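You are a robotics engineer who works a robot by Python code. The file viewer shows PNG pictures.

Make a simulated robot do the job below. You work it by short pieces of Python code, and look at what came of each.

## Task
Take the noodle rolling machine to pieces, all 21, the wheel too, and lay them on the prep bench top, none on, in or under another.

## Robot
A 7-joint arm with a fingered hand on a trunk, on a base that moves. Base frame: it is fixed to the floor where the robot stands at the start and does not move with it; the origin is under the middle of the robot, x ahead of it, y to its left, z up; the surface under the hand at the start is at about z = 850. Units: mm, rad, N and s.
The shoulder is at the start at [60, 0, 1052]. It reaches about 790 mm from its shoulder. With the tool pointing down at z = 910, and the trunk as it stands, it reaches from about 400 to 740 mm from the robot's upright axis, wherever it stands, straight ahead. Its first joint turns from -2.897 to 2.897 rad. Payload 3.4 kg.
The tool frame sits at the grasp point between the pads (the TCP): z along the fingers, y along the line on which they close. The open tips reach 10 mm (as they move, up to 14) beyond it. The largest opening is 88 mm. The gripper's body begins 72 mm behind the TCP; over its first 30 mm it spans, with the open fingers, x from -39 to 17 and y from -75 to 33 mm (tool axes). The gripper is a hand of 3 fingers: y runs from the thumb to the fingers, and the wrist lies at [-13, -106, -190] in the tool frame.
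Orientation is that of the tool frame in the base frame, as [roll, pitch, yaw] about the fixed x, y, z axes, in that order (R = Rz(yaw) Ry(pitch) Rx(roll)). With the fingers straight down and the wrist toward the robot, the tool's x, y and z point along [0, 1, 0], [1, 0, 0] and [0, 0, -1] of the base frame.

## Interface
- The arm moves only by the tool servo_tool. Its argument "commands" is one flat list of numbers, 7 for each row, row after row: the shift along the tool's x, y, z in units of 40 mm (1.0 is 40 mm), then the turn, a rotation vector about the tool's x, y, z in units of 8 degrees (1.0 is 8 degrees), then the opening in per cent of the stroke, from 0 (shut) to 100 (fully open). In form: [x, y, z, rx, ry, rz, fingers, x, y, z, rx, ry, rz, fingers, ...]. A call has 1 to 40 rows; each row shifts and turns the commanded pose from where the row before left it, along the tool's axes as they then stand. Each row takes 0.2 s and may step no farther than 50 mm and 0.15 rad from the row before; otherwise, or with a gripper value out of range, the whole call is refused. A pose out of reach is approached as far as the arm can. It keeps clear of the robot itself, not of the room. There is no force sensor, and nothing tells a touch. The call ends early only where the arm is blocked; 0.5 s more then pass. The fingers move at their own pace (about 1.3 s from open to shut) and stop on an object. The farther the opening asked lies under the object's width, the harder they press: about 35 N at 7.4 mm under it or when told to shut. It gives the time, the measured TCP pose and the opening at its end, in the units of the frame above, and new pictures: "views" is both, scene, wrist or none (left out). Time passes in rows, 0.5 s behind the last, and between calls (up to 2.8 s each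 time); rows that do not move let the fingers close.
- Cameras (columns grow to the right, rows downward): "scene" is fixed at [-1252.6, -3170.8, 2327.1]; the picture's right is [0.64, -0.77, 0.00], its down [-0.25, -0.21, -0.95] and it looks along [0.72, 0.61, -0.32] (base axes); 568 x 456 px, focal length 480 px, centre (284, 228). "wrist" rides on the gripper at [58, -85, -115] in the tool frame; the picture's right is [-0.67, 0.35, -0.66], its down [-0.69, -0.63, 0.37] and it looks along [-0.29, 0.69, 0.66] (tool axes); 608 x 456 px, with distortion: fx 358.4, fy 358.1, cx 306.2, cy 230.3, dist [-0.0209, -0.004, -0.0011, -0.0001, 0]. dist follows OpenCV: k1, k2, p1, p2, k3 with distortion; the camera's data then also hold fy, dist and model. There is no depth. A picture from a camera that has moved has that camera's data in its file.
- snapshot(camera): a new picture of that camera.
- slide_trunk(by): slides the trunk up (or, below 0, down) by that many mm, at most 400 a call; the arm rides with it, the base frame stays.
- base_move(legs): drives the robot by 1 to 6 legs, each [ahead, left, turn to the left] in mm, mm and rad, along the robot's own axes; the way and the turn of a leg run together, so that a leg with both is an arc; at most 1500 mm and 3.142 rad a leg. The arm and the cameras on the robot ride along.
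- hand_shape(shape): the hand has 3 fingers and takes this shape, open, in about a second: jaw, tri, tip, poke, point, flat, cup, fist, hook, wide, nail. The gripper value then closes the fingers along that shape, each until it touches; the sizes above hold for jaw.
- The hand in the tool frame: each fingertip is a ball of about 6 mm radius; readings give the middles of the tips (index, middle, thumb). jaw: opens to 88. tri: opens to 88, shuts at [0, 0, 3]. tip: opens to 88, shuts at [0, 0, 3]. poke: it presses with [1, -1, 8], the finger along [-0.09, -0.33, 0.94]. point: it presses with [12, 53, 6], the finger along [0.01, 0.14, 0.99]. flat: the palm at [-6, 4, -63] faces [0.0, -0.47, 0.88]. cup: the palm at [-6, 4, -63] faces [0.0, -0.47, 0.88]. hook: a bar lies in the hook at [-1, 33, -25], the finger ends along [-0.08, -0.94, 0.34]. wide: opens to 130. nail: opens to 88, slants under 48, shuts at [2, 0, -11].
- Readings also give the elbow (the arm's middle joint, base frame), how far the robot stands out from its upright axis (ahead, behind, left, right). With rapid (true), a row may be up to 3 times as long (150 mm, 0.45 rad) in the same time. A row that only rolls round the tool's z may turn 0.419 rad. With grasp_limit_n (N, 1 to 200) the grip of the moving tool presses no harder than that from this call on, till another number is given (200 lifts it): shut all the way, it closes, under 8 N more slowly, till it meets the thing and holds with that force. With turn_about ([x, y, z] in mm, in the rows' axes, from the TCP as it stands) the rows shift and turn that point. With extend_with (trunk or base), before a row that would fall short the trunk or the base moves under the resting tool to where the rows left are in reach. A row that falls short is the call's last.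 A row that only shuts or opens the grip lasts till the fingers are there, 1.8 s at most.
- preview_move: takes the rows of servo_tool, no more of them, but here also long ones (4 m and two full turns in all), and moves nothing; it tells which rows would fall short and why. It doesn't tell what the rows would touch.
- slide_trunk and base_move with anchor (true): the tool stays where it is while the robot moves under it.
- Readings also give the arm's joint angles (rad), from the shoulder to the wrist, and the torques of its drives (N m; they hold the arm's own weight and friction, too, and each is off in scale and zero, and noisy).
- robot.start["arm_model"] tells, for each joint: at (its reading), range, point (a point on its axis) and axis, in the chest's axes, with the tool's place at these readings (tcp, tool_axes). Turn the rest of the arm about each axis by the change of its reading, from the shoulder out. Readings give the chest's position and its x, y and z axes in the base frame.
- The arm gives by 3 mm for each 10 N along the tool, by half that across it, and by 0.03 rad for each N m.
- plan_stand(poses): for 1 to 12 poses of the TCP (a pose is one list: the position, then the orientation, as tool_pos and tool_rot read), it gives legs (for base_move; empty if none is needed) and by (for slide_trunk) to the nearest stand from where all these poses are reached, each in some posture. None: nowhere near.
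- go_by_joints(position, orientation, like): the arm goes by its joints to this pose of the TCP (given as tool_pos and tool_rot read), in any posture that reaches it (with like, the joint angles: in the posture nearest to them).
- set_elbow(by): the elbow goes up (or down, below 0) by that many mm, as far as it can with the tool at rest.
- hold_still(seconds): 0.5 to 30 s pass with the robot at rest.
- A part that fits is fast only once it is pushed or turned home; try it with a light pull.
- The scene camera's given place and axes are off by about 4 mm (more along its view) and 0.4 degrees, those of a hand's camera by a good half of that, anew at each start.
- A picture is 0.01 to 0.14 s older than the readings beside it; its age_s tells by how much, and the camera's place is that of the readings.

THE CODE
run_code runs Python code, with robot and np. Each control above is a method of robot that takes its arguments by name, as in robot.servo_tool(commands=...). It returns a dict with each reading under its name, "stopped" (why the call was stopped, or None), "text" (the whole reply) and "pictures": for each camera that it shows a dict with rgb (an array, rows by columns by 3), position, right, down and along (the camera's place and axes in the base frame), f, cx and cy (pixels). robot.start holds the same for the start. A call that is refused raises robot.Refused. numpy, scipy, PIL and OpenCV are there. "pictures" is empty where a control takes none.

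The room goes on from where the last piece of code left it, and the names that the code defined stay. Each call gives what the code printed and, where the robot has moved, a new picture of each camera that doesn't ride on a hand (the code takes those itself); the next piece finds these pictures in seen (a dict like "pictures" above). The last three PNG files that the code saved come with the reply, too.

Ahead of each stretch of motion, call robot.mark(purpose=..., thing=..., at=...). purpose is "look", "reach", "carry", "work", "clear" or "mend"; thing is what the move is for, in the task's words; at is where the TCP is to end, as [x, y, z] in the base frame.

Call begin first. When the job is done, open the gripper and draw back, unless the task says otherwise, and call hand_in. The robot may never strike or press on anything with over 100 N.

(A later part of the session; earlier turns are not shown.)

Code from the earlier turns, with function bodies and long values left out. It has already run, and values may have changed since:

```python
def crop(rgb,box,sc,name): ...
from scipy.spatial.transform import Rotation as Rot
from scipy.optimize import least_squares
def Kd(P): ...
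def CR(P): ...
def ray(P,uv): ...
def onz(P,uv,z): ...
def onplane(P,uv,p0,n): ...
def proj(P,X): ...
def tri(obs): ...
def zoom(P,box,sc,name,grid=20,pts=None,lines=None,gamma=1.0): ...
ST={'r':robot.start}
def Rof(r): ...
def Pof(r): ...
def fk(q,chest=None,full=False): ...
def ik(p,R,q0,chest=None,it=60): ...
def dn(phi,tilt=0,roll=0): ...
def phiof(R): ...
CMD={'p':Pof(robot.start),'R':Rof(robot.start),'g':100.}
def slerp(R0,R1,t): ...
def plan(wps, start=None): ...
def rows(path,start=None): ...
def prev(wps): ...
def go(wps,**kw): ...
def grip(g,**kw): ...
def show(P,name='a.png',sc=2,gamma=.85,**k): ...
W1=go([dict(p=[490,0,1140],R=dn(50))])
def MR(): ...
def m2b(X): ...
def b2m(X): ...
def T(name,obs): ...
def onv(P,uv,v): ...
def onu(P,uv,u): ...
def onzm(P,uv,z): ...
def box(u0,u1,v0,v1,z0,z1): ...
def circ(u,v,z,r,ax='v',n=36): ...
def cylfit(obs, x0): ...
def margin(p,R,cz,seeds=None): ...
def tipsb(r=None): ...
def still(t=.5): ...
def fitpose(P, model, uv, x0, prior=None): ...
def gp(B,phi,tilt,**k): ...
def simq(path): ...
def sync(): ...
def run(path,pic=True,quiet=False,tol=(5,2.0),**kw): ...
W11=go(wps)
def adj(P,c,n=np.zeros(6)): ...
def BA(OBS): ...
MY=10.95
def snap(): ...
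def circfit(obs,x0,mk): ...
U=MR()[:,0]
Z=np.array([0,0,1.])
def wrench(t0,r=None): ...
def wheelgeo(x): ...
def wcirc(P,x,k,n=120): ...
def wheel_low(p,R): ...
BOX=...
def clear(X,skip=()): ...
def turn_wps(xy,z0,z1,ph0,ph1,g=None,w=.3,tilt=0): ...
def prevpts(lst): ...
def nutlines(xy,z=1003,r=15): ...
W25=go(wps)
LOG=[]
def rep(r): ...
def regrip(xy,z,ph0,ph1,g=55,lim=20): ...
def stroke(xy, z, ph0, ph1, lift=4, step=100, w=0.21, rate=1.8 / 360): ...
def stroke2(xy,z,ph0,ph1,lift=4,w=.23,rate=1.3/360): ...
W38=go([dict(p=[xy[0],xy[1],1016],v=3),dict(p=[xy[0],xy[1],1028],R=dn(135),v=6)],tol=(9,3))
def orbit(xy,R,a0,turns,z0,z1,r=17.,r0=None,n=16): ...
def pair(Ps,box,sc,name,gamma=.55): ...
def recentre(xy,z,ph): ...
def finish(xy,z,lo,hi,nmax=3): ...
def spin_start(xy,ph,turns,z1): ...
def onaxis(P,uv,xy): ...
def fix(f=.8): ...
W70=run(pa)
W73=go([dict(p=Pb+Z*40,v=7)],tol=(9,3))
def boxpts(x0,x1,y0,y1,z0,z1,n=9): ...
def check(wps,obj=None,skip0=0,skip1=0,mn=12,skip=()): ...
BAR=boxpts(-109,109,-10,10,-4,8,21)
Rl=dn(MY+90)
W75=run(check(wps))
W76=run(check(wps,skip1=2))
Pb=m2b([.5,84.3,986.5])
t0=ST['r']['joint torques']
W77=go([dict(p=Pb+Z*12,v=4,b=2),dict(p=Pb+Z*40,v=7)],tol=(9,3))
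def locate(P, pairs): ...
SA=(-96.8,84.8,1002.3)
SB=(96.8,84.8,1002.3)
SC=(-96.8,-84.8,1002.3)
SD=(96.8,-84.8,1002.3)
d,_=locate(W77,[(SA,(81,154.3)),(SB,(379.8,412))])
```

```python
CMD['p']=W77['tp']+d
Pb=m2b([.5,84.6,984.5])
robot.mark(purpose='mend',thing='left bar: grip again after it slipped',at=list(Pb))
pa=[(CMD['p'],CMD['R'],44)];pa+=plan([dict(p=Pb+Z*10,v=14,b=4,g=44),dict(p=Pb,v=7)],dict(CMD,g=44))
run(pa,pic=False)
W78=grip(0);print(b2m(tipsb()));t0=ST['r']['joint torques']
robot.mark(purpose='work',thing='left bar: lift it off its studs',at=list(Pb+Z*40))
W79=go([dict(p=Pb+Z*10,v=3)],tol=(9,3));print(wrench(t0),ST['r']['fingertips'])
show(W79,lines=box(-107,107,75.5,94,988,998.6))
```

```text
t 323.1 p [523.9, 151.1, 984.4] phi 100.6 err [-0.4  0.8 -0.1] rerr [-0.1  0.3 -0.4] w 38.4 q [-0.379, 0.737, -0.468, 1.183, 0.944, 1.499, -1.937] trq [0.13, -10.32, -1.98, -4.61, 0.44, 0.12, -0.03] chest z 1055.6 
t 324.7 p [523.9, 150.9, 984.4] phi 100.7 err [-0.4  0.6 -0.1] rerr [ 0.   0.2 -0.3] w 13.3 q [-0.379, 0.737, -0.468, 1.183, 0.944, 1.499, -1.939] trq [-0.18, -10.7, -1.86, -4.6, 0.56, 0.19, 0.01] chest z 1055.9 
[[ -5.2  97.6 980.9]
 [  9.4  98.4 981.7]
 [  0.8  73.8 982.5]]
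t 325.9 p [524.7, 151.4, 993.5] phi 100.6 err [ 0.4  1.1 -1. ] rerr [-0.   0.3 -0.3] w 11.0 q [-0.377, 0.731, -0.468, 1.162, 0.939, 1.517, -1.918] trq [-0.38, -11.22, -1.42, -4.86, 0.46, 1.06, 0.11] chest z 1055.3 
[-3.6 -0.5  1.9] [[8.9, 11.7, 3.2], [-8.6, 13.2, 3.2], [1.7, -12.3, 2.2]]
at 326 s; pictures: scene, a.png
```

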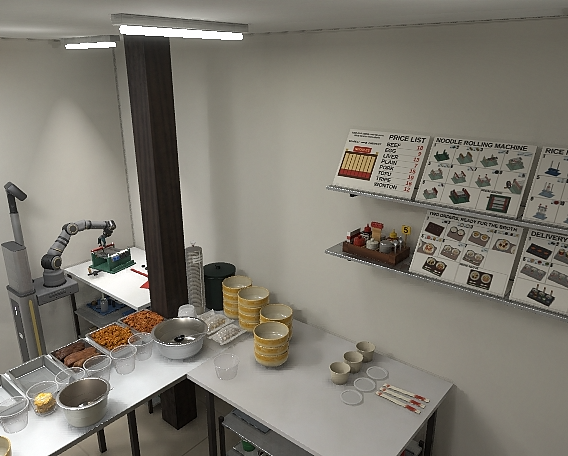

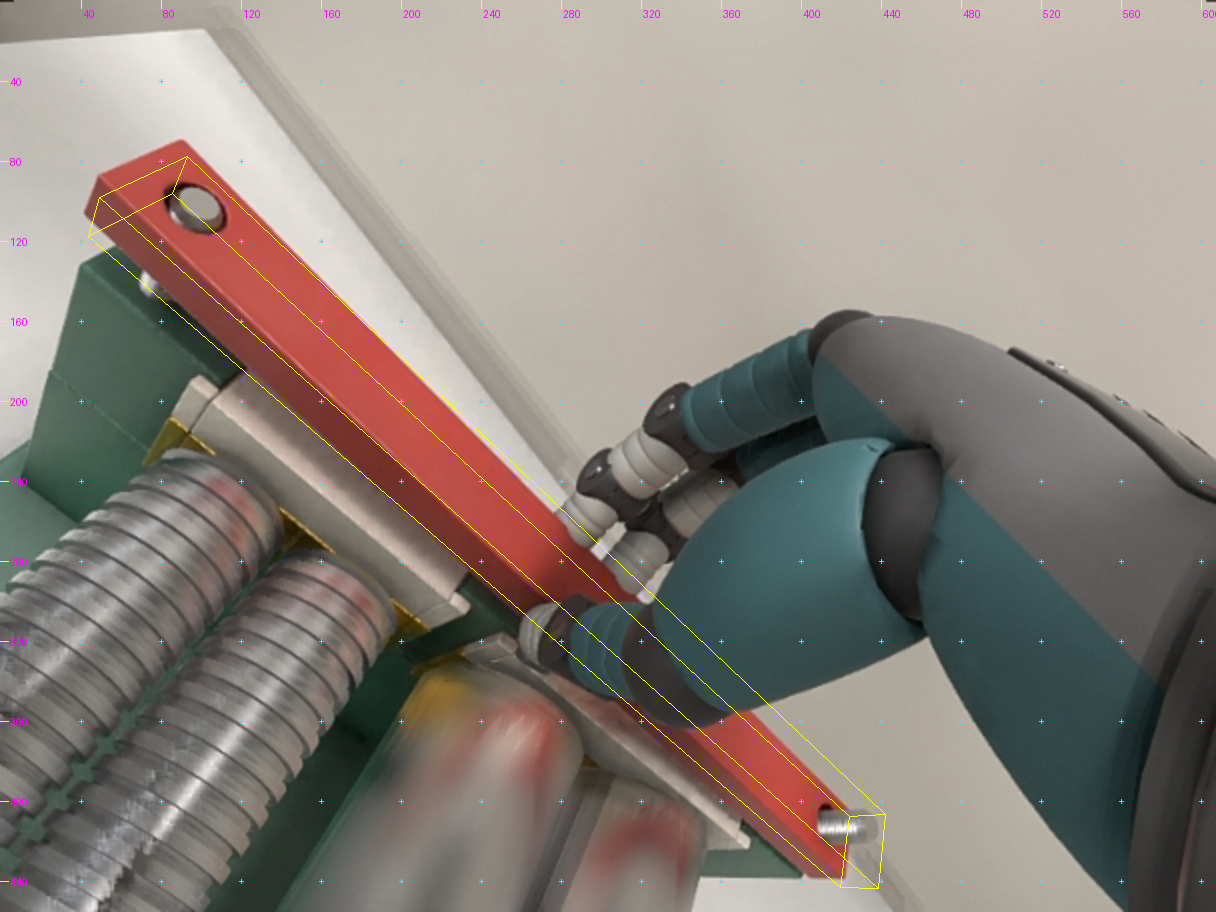

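```python
W80=go([dict(p=Pb+Z*10+U*2.5,R=dn(MY+90,0,-5),v=1,w=.03)],tol=(9,3));print(wrench(t0),ST['r']['fingertips'])
show(W80,lines=box(-107,107,75.5,94,988,998.6))
```

```text
t 327.1 p [524.9, 151.5, 993.6] phi 101.1 err [-1.9  0.8 -0.9] rerr [-0.   0.2  0.1] w 11.2 q [-0.421, 0.674, -0.506, 1.265, 0.969, 1.44, -2.014] trq [-0.16, -10.47, -1.66, -5.35, 0.81, 0.2, 0.08] chest z 1055.8 
[0.5 0.8 0.3] [[3.1, 12.0, 3.0], [-10.4, 11.5, 3.3], [2.0, -11.5, 3.5]]
at 327 s; pictures: scene, a.png
```

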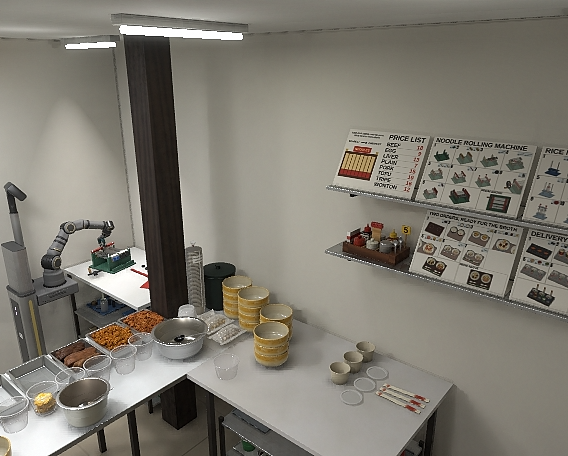

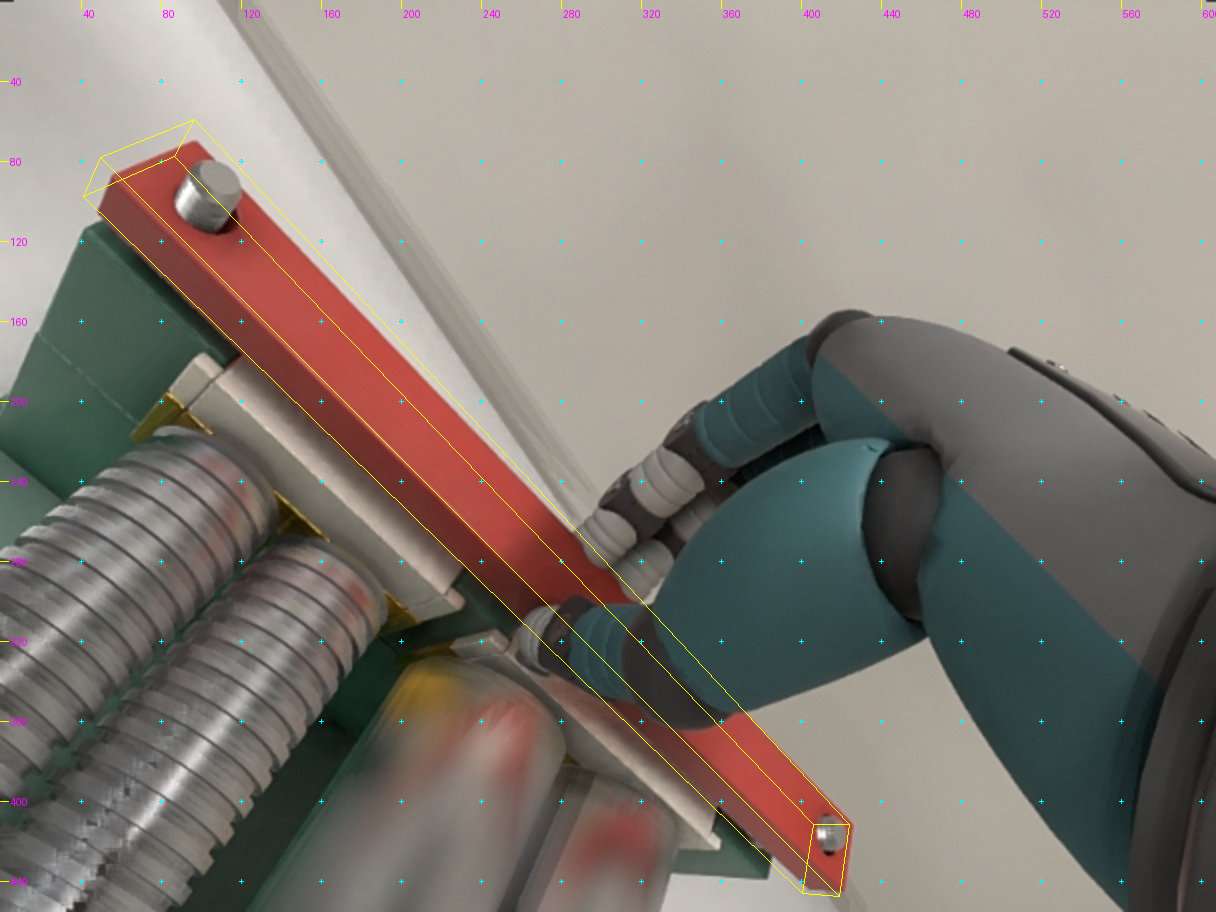

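```python
W81=go([dict(p=Pb+Z*19+U*2,R=dn(MY+90,0,-4),v=2.5)],tol=(9,3));F=wrench(t0);print(F,ST['r']['fingertips'])
if np.linalg.norm(F)<3.5 and ST['r']['width']>6:
    W82=go([dict(p=Pb+Z*42+U*2,v=5)],tol=(9,3));print(wrench(t0),ST['r']['fingertips']);show(W82,lines=box(-107,107,75.5,94,1020,1030.6))
else: show(W81,lines=box(-107,107,75.5,94,997,1007.6))
```

```text
t 328.5 p [525.6, 149.4, 1002.7] phi 101.0 err [-0.7 -1.2 -0.8] rerr [ 0.2 -0.1  0. ] w 10.9 q [-0.412, 0.675, -0.504, 1.23, 0.963, 1.471, -1.984] trq [-0.27, -11.17, -2.15, -4.9, 0.51, 0.11, 0.05] chest z 1055.8 
[ 0.3 -0.4  0.7] [[6.4, 12.1, 3.6], [-9.2, 11.8, 2.3], [3.4, -12.3, 3.4]]
t 330.1 p [525.4, 151.9, 1026.0] phi 101.0 err [-0.9  1.3 -0.5] rerr [ 0.2 -0.1  0. ] w 10.9 q [-0.405, 0.656, -0.504, 1.182, 0.948, 1.515, -1.937] trq [0.35, -10.18, -1.77, -4.91, 0.63, 0.22, 0.02] chest z 1055.9 
[ 0.2 -0.  -0.2] [[6.4, 12.1, 3.6], [-8.7, 13.4, 3.0], [1.9, -12.1, 3.6]]
at 330 s; pictures: scene, a.png
```

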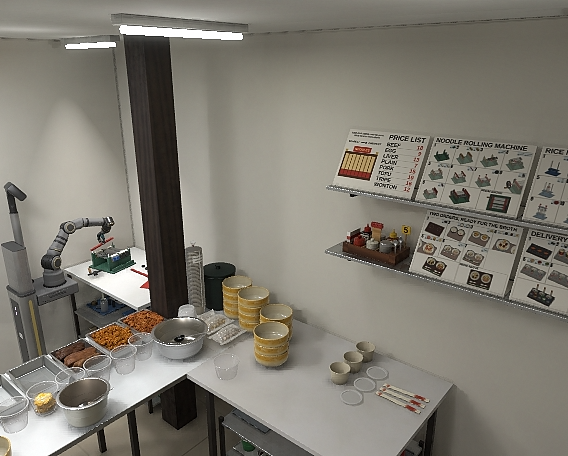

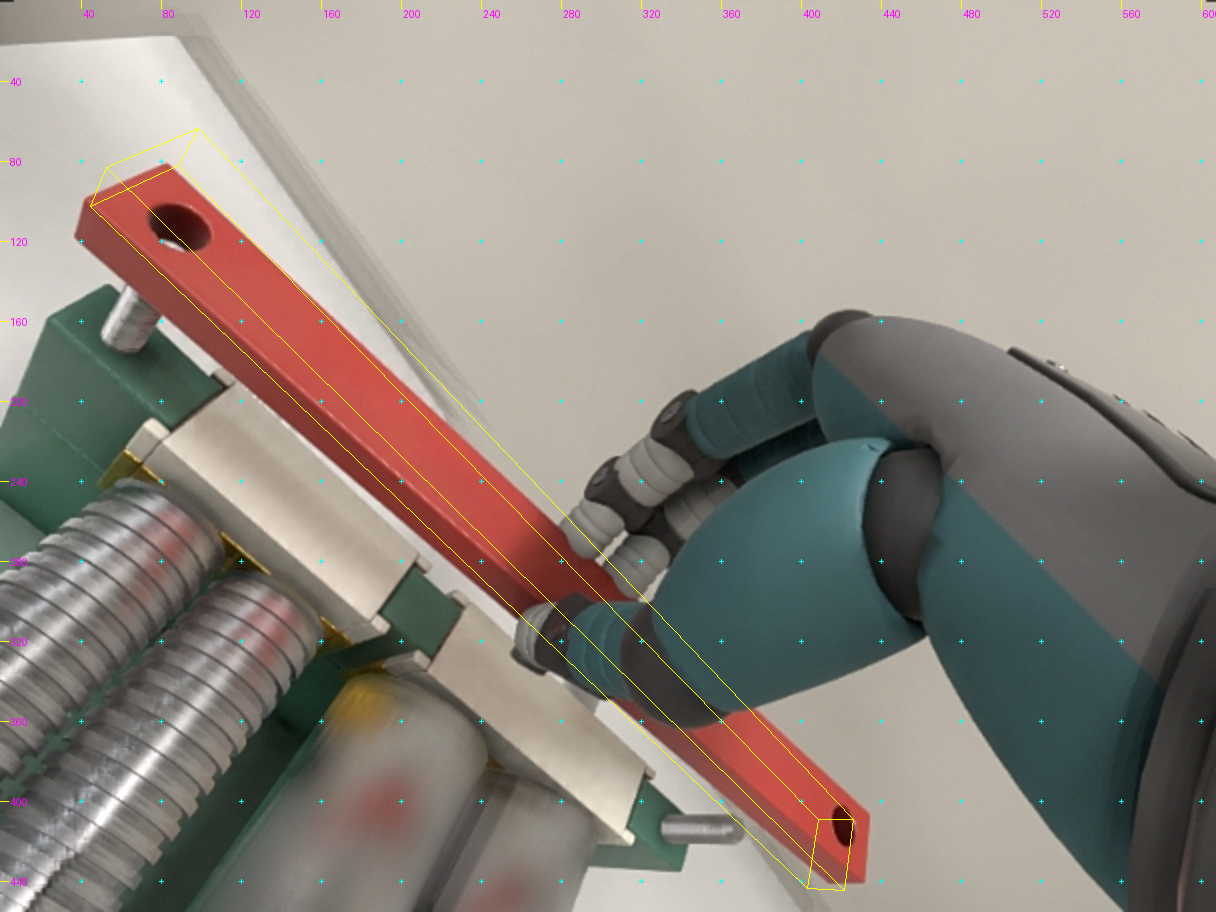

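```python
BOX['Lw']=(-109,109,74,97,850,978)
tgt=np.array([545,-222.])
robot.mark(purpose='carry',thing='left bar',at=[tgt[0],tgt[1],860])
wps=[dict(p=[530,110,1050],R=dn(92),b=25,v=25,w=.11),dict(p=[545,-150,1045],R=dn(35),b=60,w=.12,v=32),dict(p=[tgt[0],tgt[1],925],R=dn(0),b=25,w=.12,v=28),dict(p=[tgt[0],tgt[1],872],v=18,b=5),dict(p=[tgt[0],tgt[1],861],v=6)]
run(check(wps,BAR,1),pic=False)
W83=grip(36)
show(W83)
zoom(W82,(30,160,250,380),5,'b.png',gamma=.7,grid=10)
zoom(W75,(0,280,330,440),3.7,'c.png',gamma=.7,grid=10)
```

```text
rows 20 hand (66, 'Rw') obj (26, 'roll')
t 334.7 p [542.4, -220.7, 861.3] phi 0.0 err [-2.6  1.3  0.3] rerr [0.3 0.1 0. ] w 11.0 q [0.023, 0.831, -0.712, 1.62, 1.48, 0.73, -1.55] trq [-0.15, -9.96, -3.04, -3.53, 0.36, 0.1, 0.0] chest z 1056.2 
t 336.3 p [543.1, -220.9, 860.0] phi 0.0 err [-1.9  1.1 -1. ] rerr [0.3 0.1 0. ] w 33.6 q [0.024, 0.833, -0.71, 1.62, 1.484, 0.73, -1.553] trq [0.12, -9.52, -3.35, -3.82, 0.35, 0.01, 0.0] chest z 1056.1
at 336 s; pictures: scene, a.png, b.png, c.png
```

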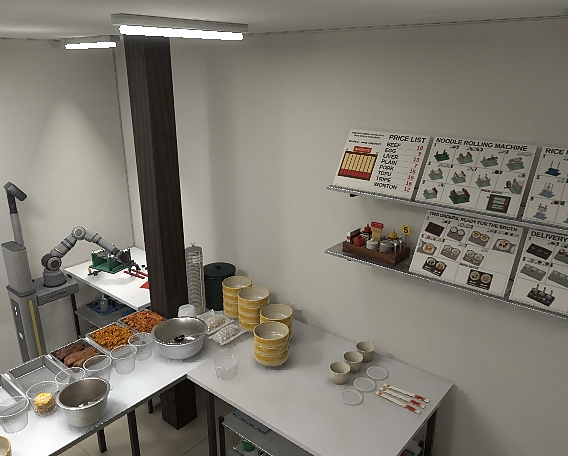

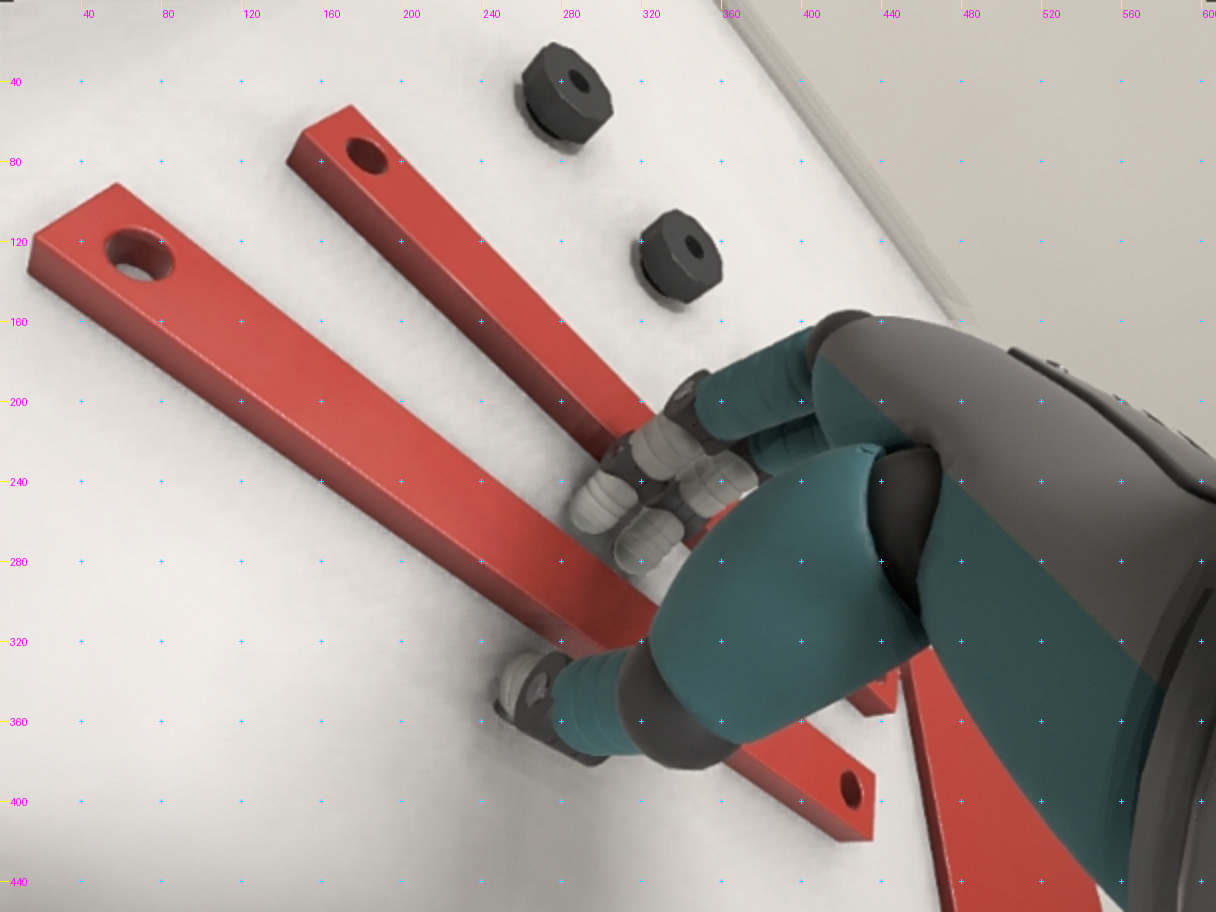

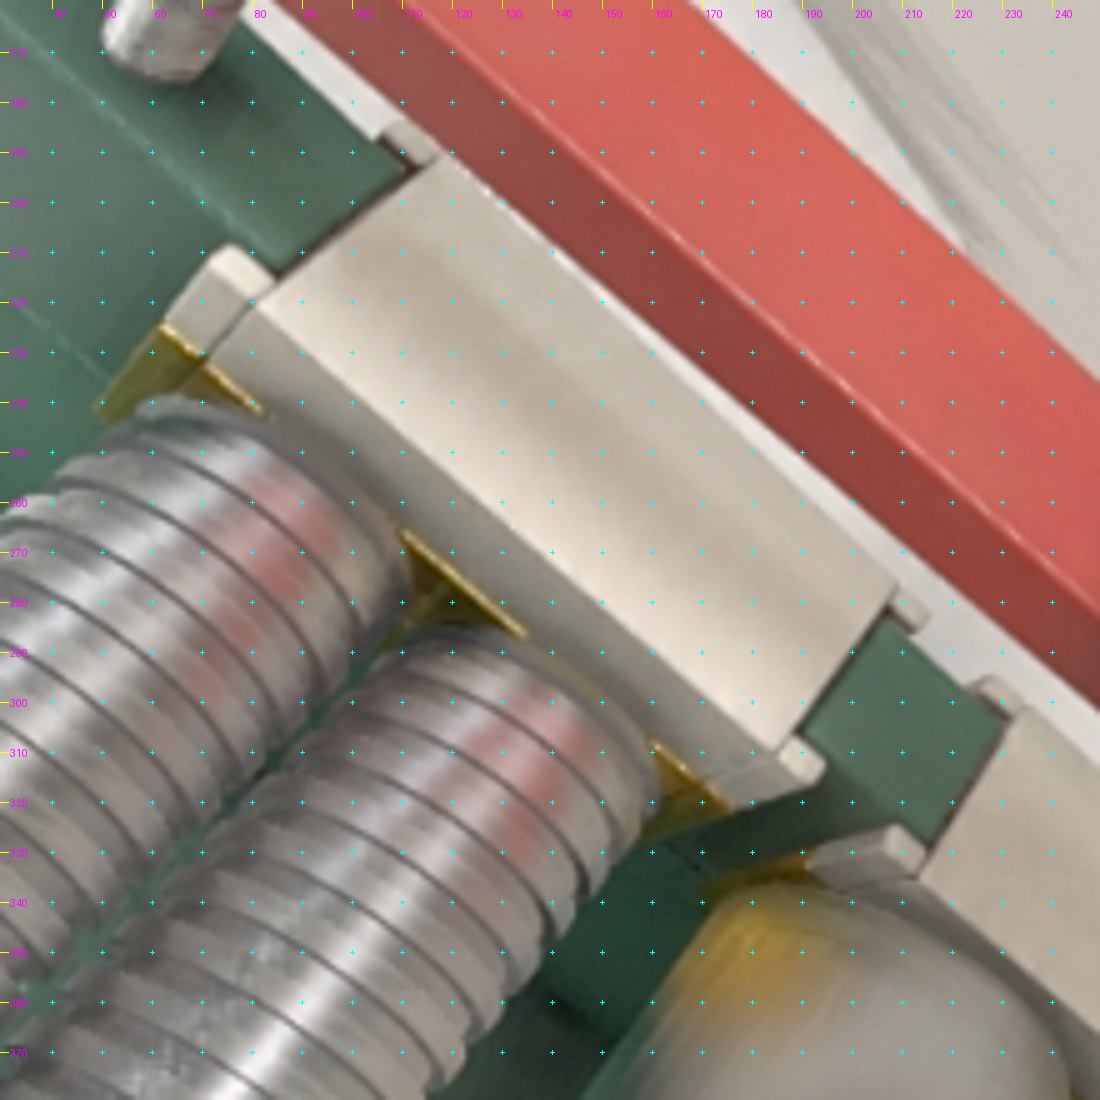

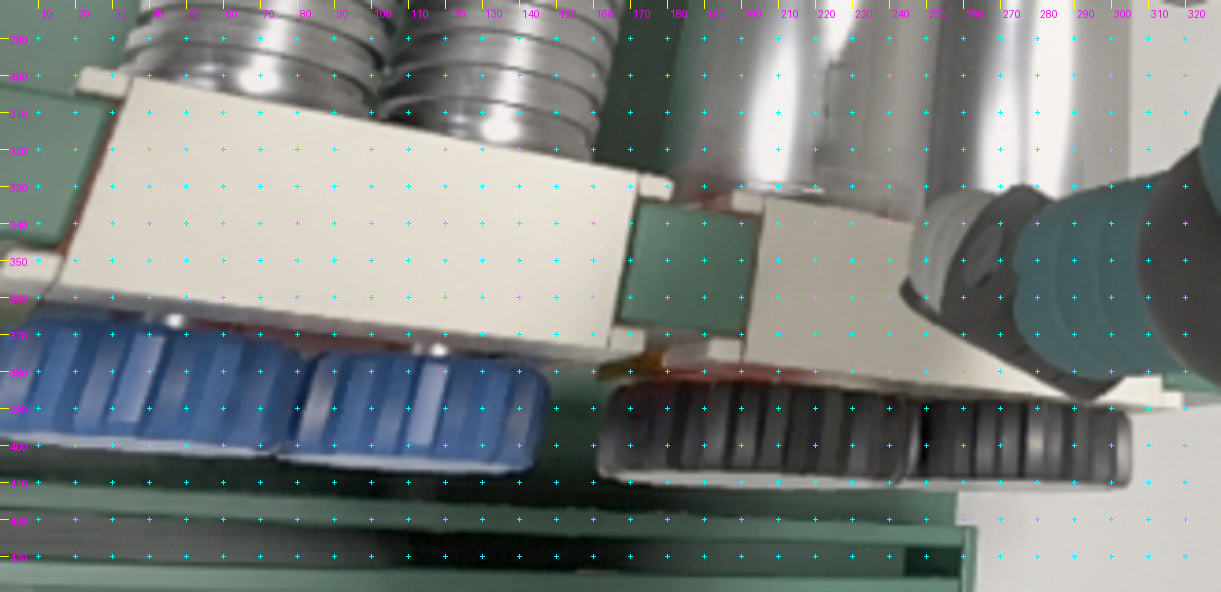

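```python
zoom(W73,(30,170,260,400),5,'a.png',gamma=.7,grid=10)
zoom(W73,(200,300,400,456),5.5,'b.png',gamma=.7,grid=10)
zoom(W82,(160,280,400,456),5,'c.png',gamma=.7,grid=10)
```

```text
at 336 s; pictures: a.png, b.png, c.png
```

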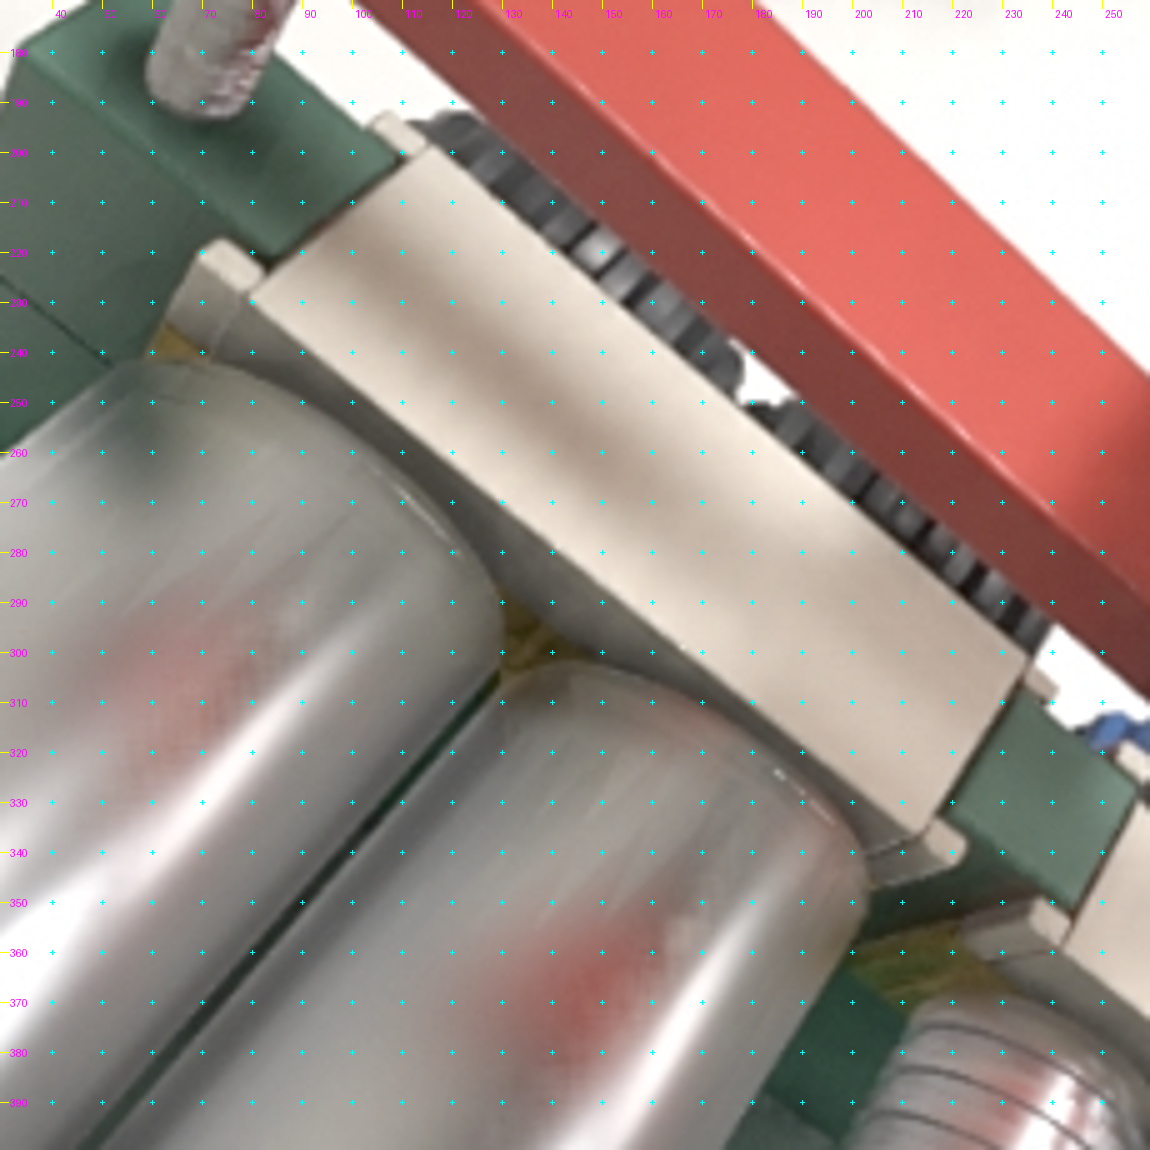

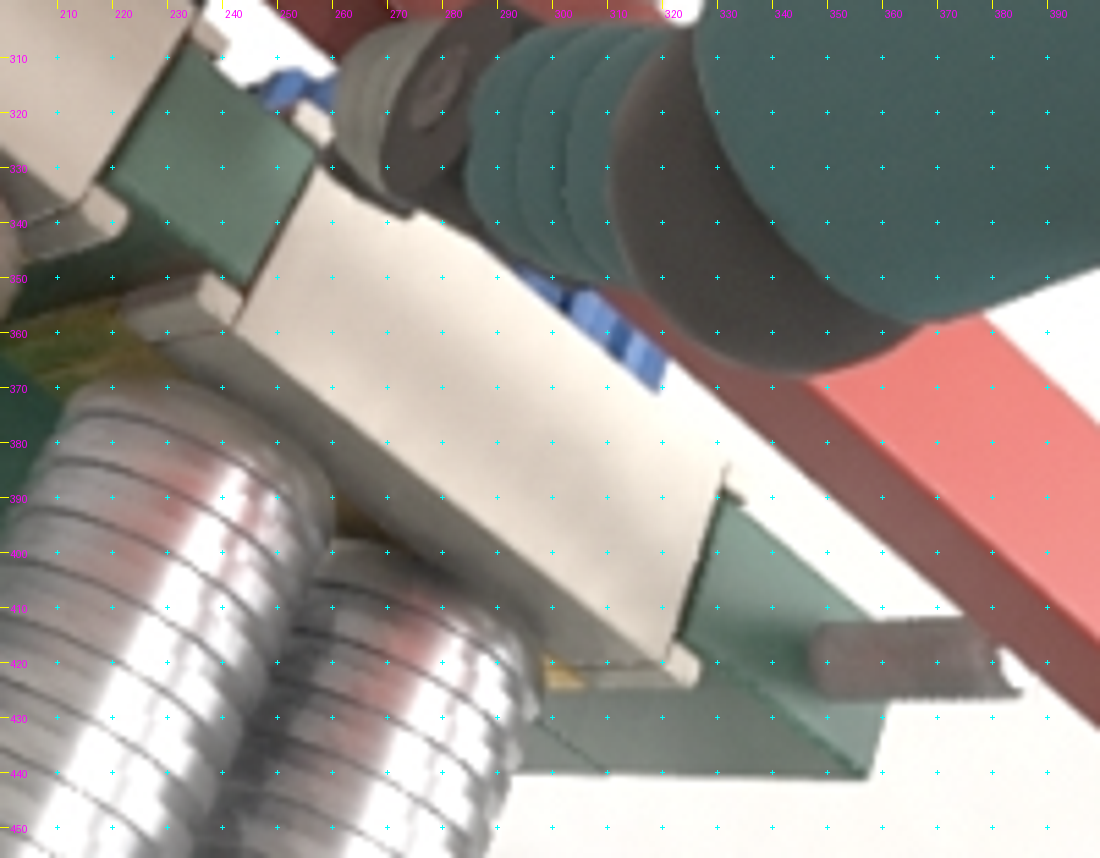

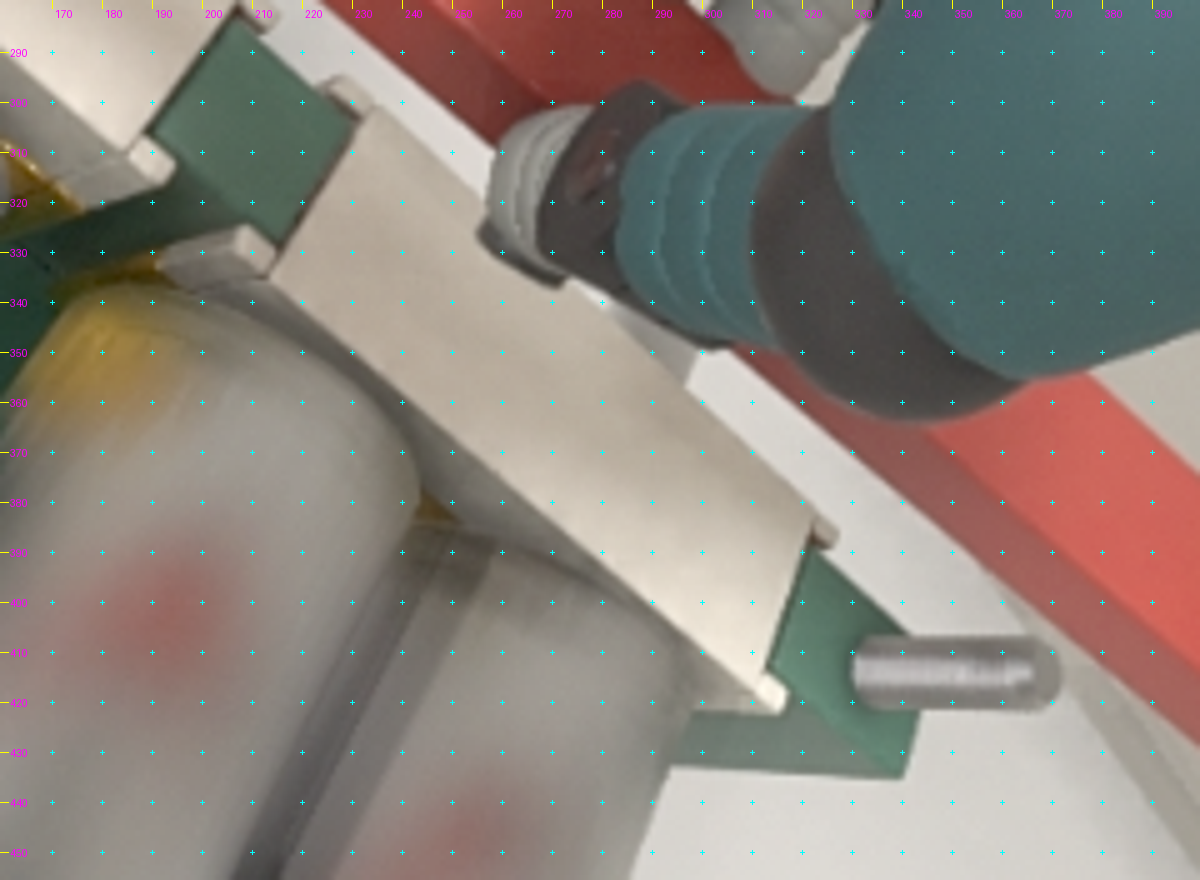

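```python
names=['zt','vi','vo','a0','a1','b0','b1','za','c1','c2','rc','s1','s2','rs','ve','zc']
x0=np.array([976,73.5,96,-77,-17,3,79,952,-63,-31,16,18.5,62.5,22,70.5,960.])
views=[W82,W73,W75,W76,W11,W1,W70]
def pts_obs(m):
    L=1;Rr=-1
    return [(0,(m['a0'],m['vi'],m['zt']),(80.5,219.5)),(0,(m['a1'],m['vi'],m['zt']),(185,310)),(0,(m['a0'],m['vo'],m['zt']),(117.5,190.5)),(0,(m['a1'],m['vo'],m['zt']),(209,276.5)),
    (0,(m['b0'],m['vi'],m['zt']),(213,335)),(0,(m['b0'],m['vo'],m['zt']),(234.5,300.5)),(0,(m['b1'],m['vi'],m['zt']),(311,416)),(0,(m['b1'],m['vo'],m['zt']),(323,382)),(0,(m['a0'],m['vi'],m['zc']),(70,232)),(0,SB,(368.5,414)),
    (1,(m['b1'],-m['vi'],m['zt']),(79.5,229)),(1,(m['b1'],-m['vo'],m['zt']),(115.5,198)),(1,(m['b0'],-m['vi'],m['zt']),(213,337)),(1,(m['b0'],-m['vo'],m['zt']),(235.5,301.5)),(1,(m['a1'],-m['vi'],m['zt']),(242.5,358.5)),(1,(m['a0'],-m['vi'],m['zt']),(320.5,420)),(1,(m['a0'],-m['vo'],m['zt']),(332.5,384)),(1,SC,(384,419)),
    (2,(m['a0'],-m['vi'],m['zt']),(35.5,300.5)),(2,(m['a0'],-m['vo'],m['zt']),(16,355.5)),(2,(m['a1'],-m['vi'],m['zt']),(172.5,326.5)),(2,(m['a1'],-m['vo'],m['zt']),(164,373.5)),(2,(m['b0'],-m['vi'],m['zt']),(206.5,333)),(2,(m['b0'],-m['vo'],m['zt']),(200.5,377)),(2,SB,(347,161)),
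    (3,SA,(89.3,127.5)),(3,SB,(407,415)),(3,(m['a0'],m['vi'],m['zt']),(96,215.5)),
    (4,(m['a0'],m['vi'],m['zt']),(120,111.5)),(4,(m['a0'],m['vi'],m['zc']),(105,119)),(4,(-96.8,84.8,1003),(138.8,51)),(4,(96.8,84.8,1003),(295.8,300)),
    (5,(-96.8,84.8,1003),(69.3,153.8)),(5,(96.8,84.8,1003),(277,170.6)),(5,(-96.8,-84.8,1003),(115.3,405)),(6,SD,(91,125)),(6,SC,(414.5,415.5))]
CO=[(0,'c1','rc',1,[(65,238),(85,244),(102,259),(111.5,275)]),(0,'c2','rc',1,[(122,285),(140,292),(155,305),(161,320)]),(0,'s1','rs',1,[(185,336),(210,342),(235,360),(243.5,378)]),(0,'s2','rs',1,[(250,386),(275,393),(293,407)]),
(1,'s2','rs',-1,[(62,241),(90,251),(115,272),(130,297)]),(1,'s1','rs',-1,[(145,301),(170,309),(195,331),(203,348)]),(1,'c2','rc',-1,[(222,367),(245,376),(260,392)]),(1,'c1','rc',-1,[(262,397),(285,408),(297,425)])]
SIL=[(5,'c1','rc',[(89,212),(118,372)]),(5,'s2','rs',[(253,205),(286,322)]),(5,'s1','rs',[(171,210),(205,346)]),(1,'s2','rs',[(30,261)]),(1,'s1','rs',[(175,398)]),(0,'s2','rs',[(286,455)]),(2,'s2','rs',[(305,300),(305,200)]),(2,'c1','rc',[(34,290),(90,135)]),(2,'c2','rc',[(166,285),(190,170)])]
def fm(x):
    m=dict(zip(names,x));D=x[len(names):].reshape(-1,6);Ps=[]
    for P,d in zip(views,D):
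        Q=dict(P);Q['position']=P['position']+d[:3];C=CR(P)@Rot.from_rotvec(np.radians(d[3:])).as_matrix().T;Q['right'],Q['down'],Q['along']=C;Ps.append(Q)
    e=[]
    for i,X,uv in pts_obs(m): e+=list(proj(Ps[i],m2b(X))[0]-uv)
    for i,c,r,sg,uvs in CO:
        for uv in uvs:
            q=onv(Ps[i],uv,sg*m['ve']);e.append(2*(np.hypot(q[0]-m[c],q[2]-m['za'])-m[r]))
    for i,c,r,uvs in SIL:
        for uv in uvs:
            a,d=ray(Ps[i],uv);a=b2m(a);d=d@MR();n=np.array([d[2],-d[0]]);n/=np.linalg.norm(n);e.append(1.5*(abs(n@[m[c]-a[0],m['za']-a[2]])-m[r]))
    return np.r_[e,(D[:,:3]/1.3).ravel(),(D[:,3:]/.15).ravel(),(m['vi']-m['ve']-2)/1.]
r=least_squares(fm,np.r_[x0,np.zeros(6*len(views))],loss='soft_l1');GM=dict(zip(names,r.x));sd=np.sqrt(np.diag(np.linalg.inv(r.jac.T@r.jac)))
print({k:(round(float(v),1),round(float(s),1)) for (k,v),s in zip(GM.items(),sd)});print(r.x[len(names):].reshape(-1,6));print(np.abs(r.fun).max(),r.fun.std())
Q=dict(W75);Q['position']=W75['position']+r.x[len(names):].reshape(-1,6)[2,:3]
for uv in [(40,366),(35,400),(74,403),(148,385),(161,404),(245,409),(305,408),(210,383),(210,410)]: print(uv,onzm(Q,uv,GM['za']),onzm(Q,uv,GM['za']+18))
```

```text
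{'zt': (977.1, 0.8), 'vi': (73.6, 0.5), 'vo': (95.7, 0.6), 'a0': (-75.8, 0.3), 'a1': (-16.2, 0.4), 'b0': (2.8, 0.5), 'b1': (79.7, 0.9), 'za': (952.6, 1.0), 'c1': (-62.8, 0.5), 'c2': (-30.4, 0.5), 'rc': (14.0, 0.3), 's1': (18.5, 0.6), 's2': (64.0, 0.8), 'rs': (21.6, 0.3), 've': (71.9, 0.5), 'zc': (961.2, 1.2)}
[[ 0.2 -0.3 -0.1  0.   0.1 -0.3]
 [-1.2  0.3 -0.1  0.  -0.  -0.2]
 [-0.4  0.4  0.6  0.2 -0.  -0.2]
 [-0.4 -1.   2.3  0.  -0.1  0.1]
 [ 0.3  0.2  0.3  0.  -0.  -0. ]
 [-0.3 -0.2  0.3 -0.  -0.   0. ]
 [-0.6 -0.2 -0.8  0.  -0.  -0.1]]
6.84346634722673 1.3643884195750577
(40, 366) [-64.4 -96.2 952.6] [-66.1 -98.3 970.6]
(35, 400) [ -62.  -110.2  952.6] [ -63.9 -111.1  970.6]
(74, 403) [ -46.4 -110.3  952.6] [ -49.7 -111.1  970.6]
(148, 385) [-14.5 -99.5 952.6] [ -20.5 -101.3  970.6]
(161, 404) [  -5.8 -108.1  952.6] [ -12.6 -109.1  970.6]
(245, 409) [  46.1 -107.8  952.6] [  34.8 -108.8  970.6]
(305, 408) [  94.  -104.9  952.6] [  78.5 -106.2  970.6]
(210, 383) [ 20.7 -95.3 952.6] [ 11.6 -97.4 970.6]
(210, 410) [  22.9 -109.5  952.6] [  13.6 -110.4  970.6]
at 336 s; pictures: none, as the robot has not moved
```

```python
CAP={'1':(-75.8,-16.2),'2':(2.8,79.7)}
def capl(k,sg,dz=0,z0=961,z1=977):
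    a,b=CAP[k];return box(a,b,min(sg*73.6,sg*95.7),max(sg*73.6,sg*95.7),z0+dz,z1+dz)
Pc=m2b([-46.6,84.6,973.5])
robot.mark(purpose='reach',thing='front left bearing cap',at=list(Pc))
wps=[dict(p=[544,-221,900],v=20,b=20,g=42),dict(p=[520,-160,1035],R=dn(30),b=60,w=.14),dict(p=Pc+[3,-25,65],R=Rl,b=35,g=44,w=.14),dict(p=Pc+[0,0,20],v=16)]
W84=run(check(wps,skip1=2));print(ST['r']['stands out'],ST['r']['elbow'])
zoom(W84,(100,120,420,440),3.6,'a.png',gamma=.7,grid=10,lines=capl('1',1)+capl('2',1),pts=np.vstack([tipsb(),m2b([SA,SB])]))
```

```text
rows 18 hand (39, 'Lw') obj (999, '')
t 340.4 p [478.8, 142.5, 994.4] phi 100.7 err [0.7 1.2 0.9] rerr [ 0.1  0.2 -0.3] w 38.6 q [-0.45, 0.534, -0.49, 1.473, 0.888, 1.429, -1.998] trq [-0.09, -9.25, -1.67, -4.4, 0.49, 0.12, -0.02] chest z 1056.2 
[558.0, 245.0, 239.0, 237.0] [209.0, 53.7, 1266.0]
at 340 s; pictures: scene, a.png
```

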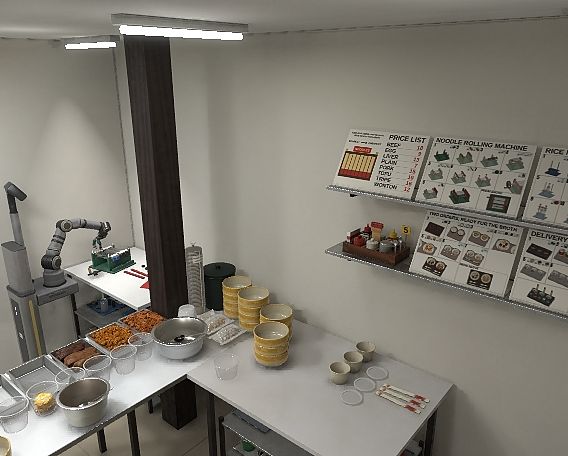

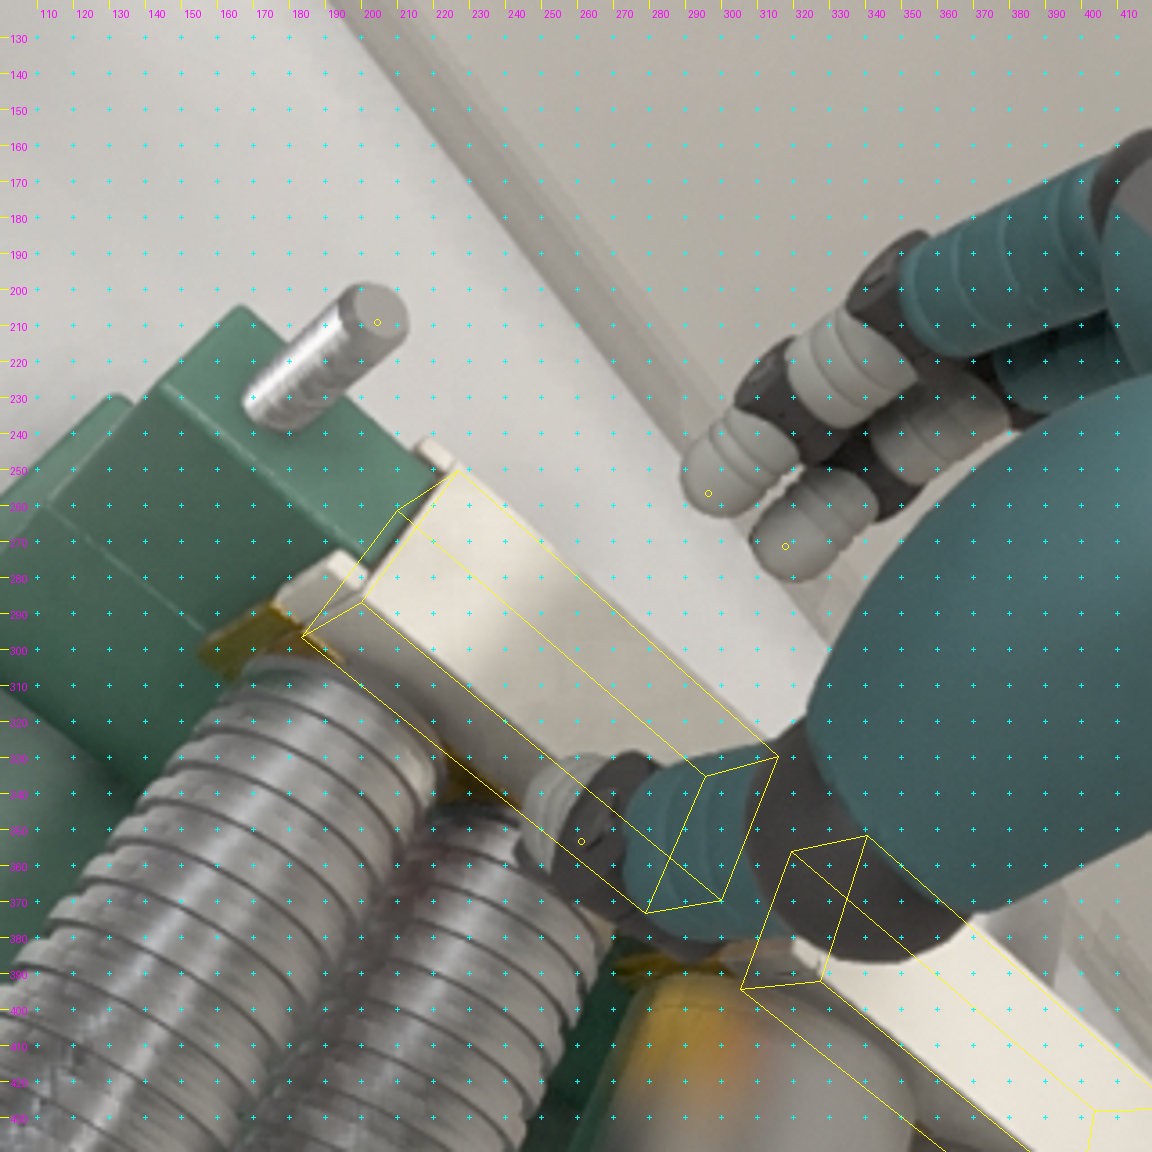

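```python
fix(.8)
go([dict(p=Pc,v=7)],pic=False);t0=ST['r']['joint torques']
W85=grip(0,grasp_limit_n=14);print(b2m(tipsb()),wrench(t0)@MR())
robot.mark(purpose='work',thing='front left bearing cap: lift it out',at=list(Pc+Z*40))
W86=go([dict(p=Pc+Z*9,v=3)],tol=(9,3));print(wrench(t0)@MR(),ST['r']['fingertips'])
zoom(W86,(100,150,420,440),3.6,'a.png',gamma=.7,grid=10,lines=capl('1',1,9))
```

```text
t 341.5 p [477.6, 140.9, 973.5] phi 100.5 err [-0.5 -0.4  0. ] rerr [ 0.   0.2 -0.4] w 38.6 q [-0.44, 0.555, -0.476, 1.508, 0.901, 1.389, -2.039] trq [-0.13, -9.1, -1.64, -4.28, 0.45, 0.15, -0.02] chest z 1056.2 
t 343.1 p [477.6, 141.0, 973.4] phi 100.7 err [-0.5 -0.3 -0.1] rerr [ 0.   0.1 -0.3] w 20.6 q [-0.44, 0.555, -0.476, 1.508, 0.901, 1.389, -2.04] trq [0.15, -8.96, -2.07, -4.68, 0.34, 0.17, 0.02] chest z 1056.2 
[[-51.8  99.8 971.2]
 [-36.9 100.3 970.3]
 [-46.6  69.4 971.2]] [-0.1 -0.8  0.3]
t 344.3 p [478.0, 141.7, 982.0] phi 100.7 err [-0.1  0.4 -0.5] rerr [ 0.   0.1 -0.3] w 18.9 q [-0.44, 0.545, -0.476, 1.494, 0.892, 1.405, -2.021] trq [0.32, -8.95, -2.02, -4.99, 0.36, 0.22, 0.05] chest z 1056.2 
[-0.2 -0.8  0.7] [[4.7, 15.1, 3.1], [-9.9, 14.8, 4.2], [-0.6, -15.0, 2.2]]
at 344 s; pictures: scene, a.png
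```

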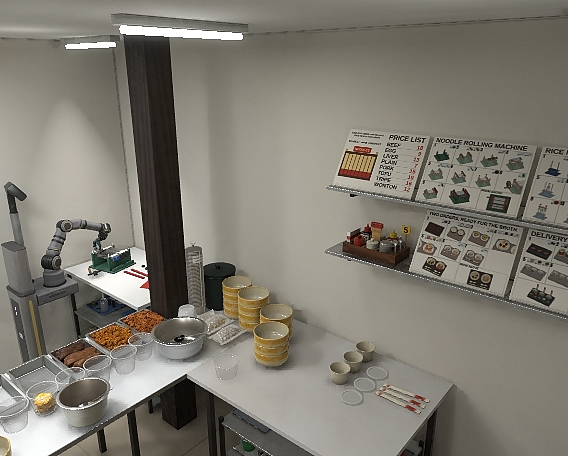

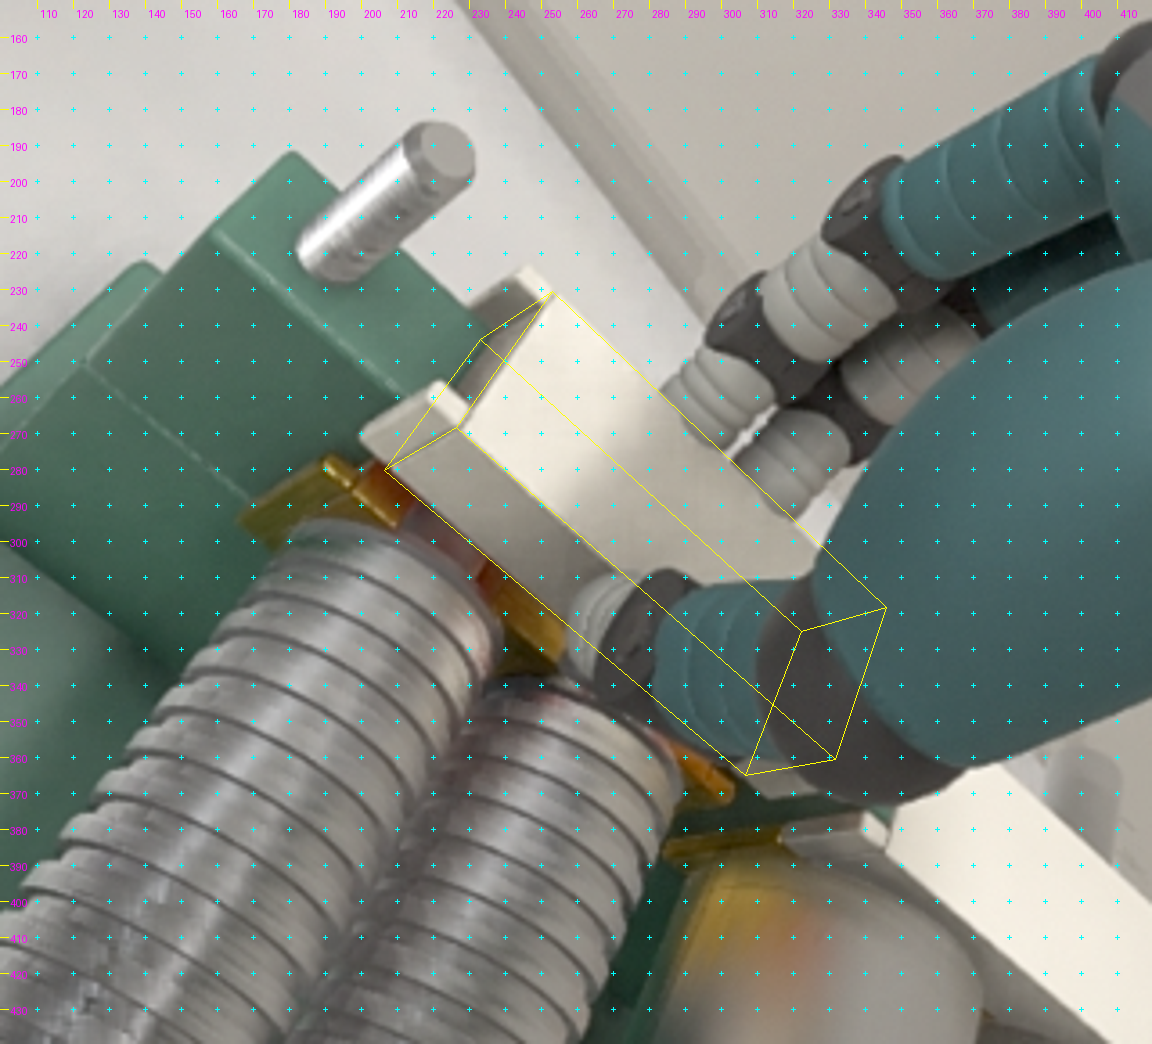

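```python
CAPP=boxpts(-44,44,-12,12,-4,13)
BOX['wheel']=(-250,-135,-90,50,850,925)
tgt=np.array([340,238.])
wps=[dict(p=Pc+Z*22,v=5,b=2),dict(p=Pc+Z*58,v=14,b=14),dict(p=[365,205,1035],R=dn(94),v=30,b=45),dict(p=[tgt[0],tgt[1],925],R=dn(90),v=28,b=20),dict(p=[tgt[0],tgt[1],875],v=18,b=5),dict(p=[tgt[0],tgt[1],863.5],v=6)]
pa=check(wps,CAPP,6,mn=8);Q=simq(pa)
for q in Q[::3]: print(np.round(q,2).tolist(),fk(q[:7],full=True)[2][3])
print(tri([(W25,(300,238)),(W38,(256,203))]))
```

```text
rows 18 hand (14, 'wall') obj (27, 'A')
[-0.44, 0.54, -0.48, 1.49, 0.88, 1.41, -2.02, 0.0] [ 211.    54.2 1264.6]
[-0.44, 0.51, -0.49, 1.44, 0.87, 1.47, -1.96, 0.0] [ 205.3   51.7 1269.2]
[-0.6, 0.27, -0.5, 1.69, 0.8, 1.32, -1.84, 0.01] [ 150.    41.9 1299.8]
[-0.75, 0.05, -0.44, 2.01, 0.77, 1.04, -1.7, 0.01] [ 102.6   20.  1315. ]
[-0.78, 0.15, -0.39, 2.17, 0.97, 0.81, -1.87, 0.01] [ 119.7   41.1 1309.1]
[-0.74, 0.31, -0.34, 2.21, 1.19, 0.74, -2.1, 0.0] [ 148.3   66.  1295.1]
(array([366.6,  31.4, 928.6]), [8.4, 8.2])
at 344 s; pictures: scene
```

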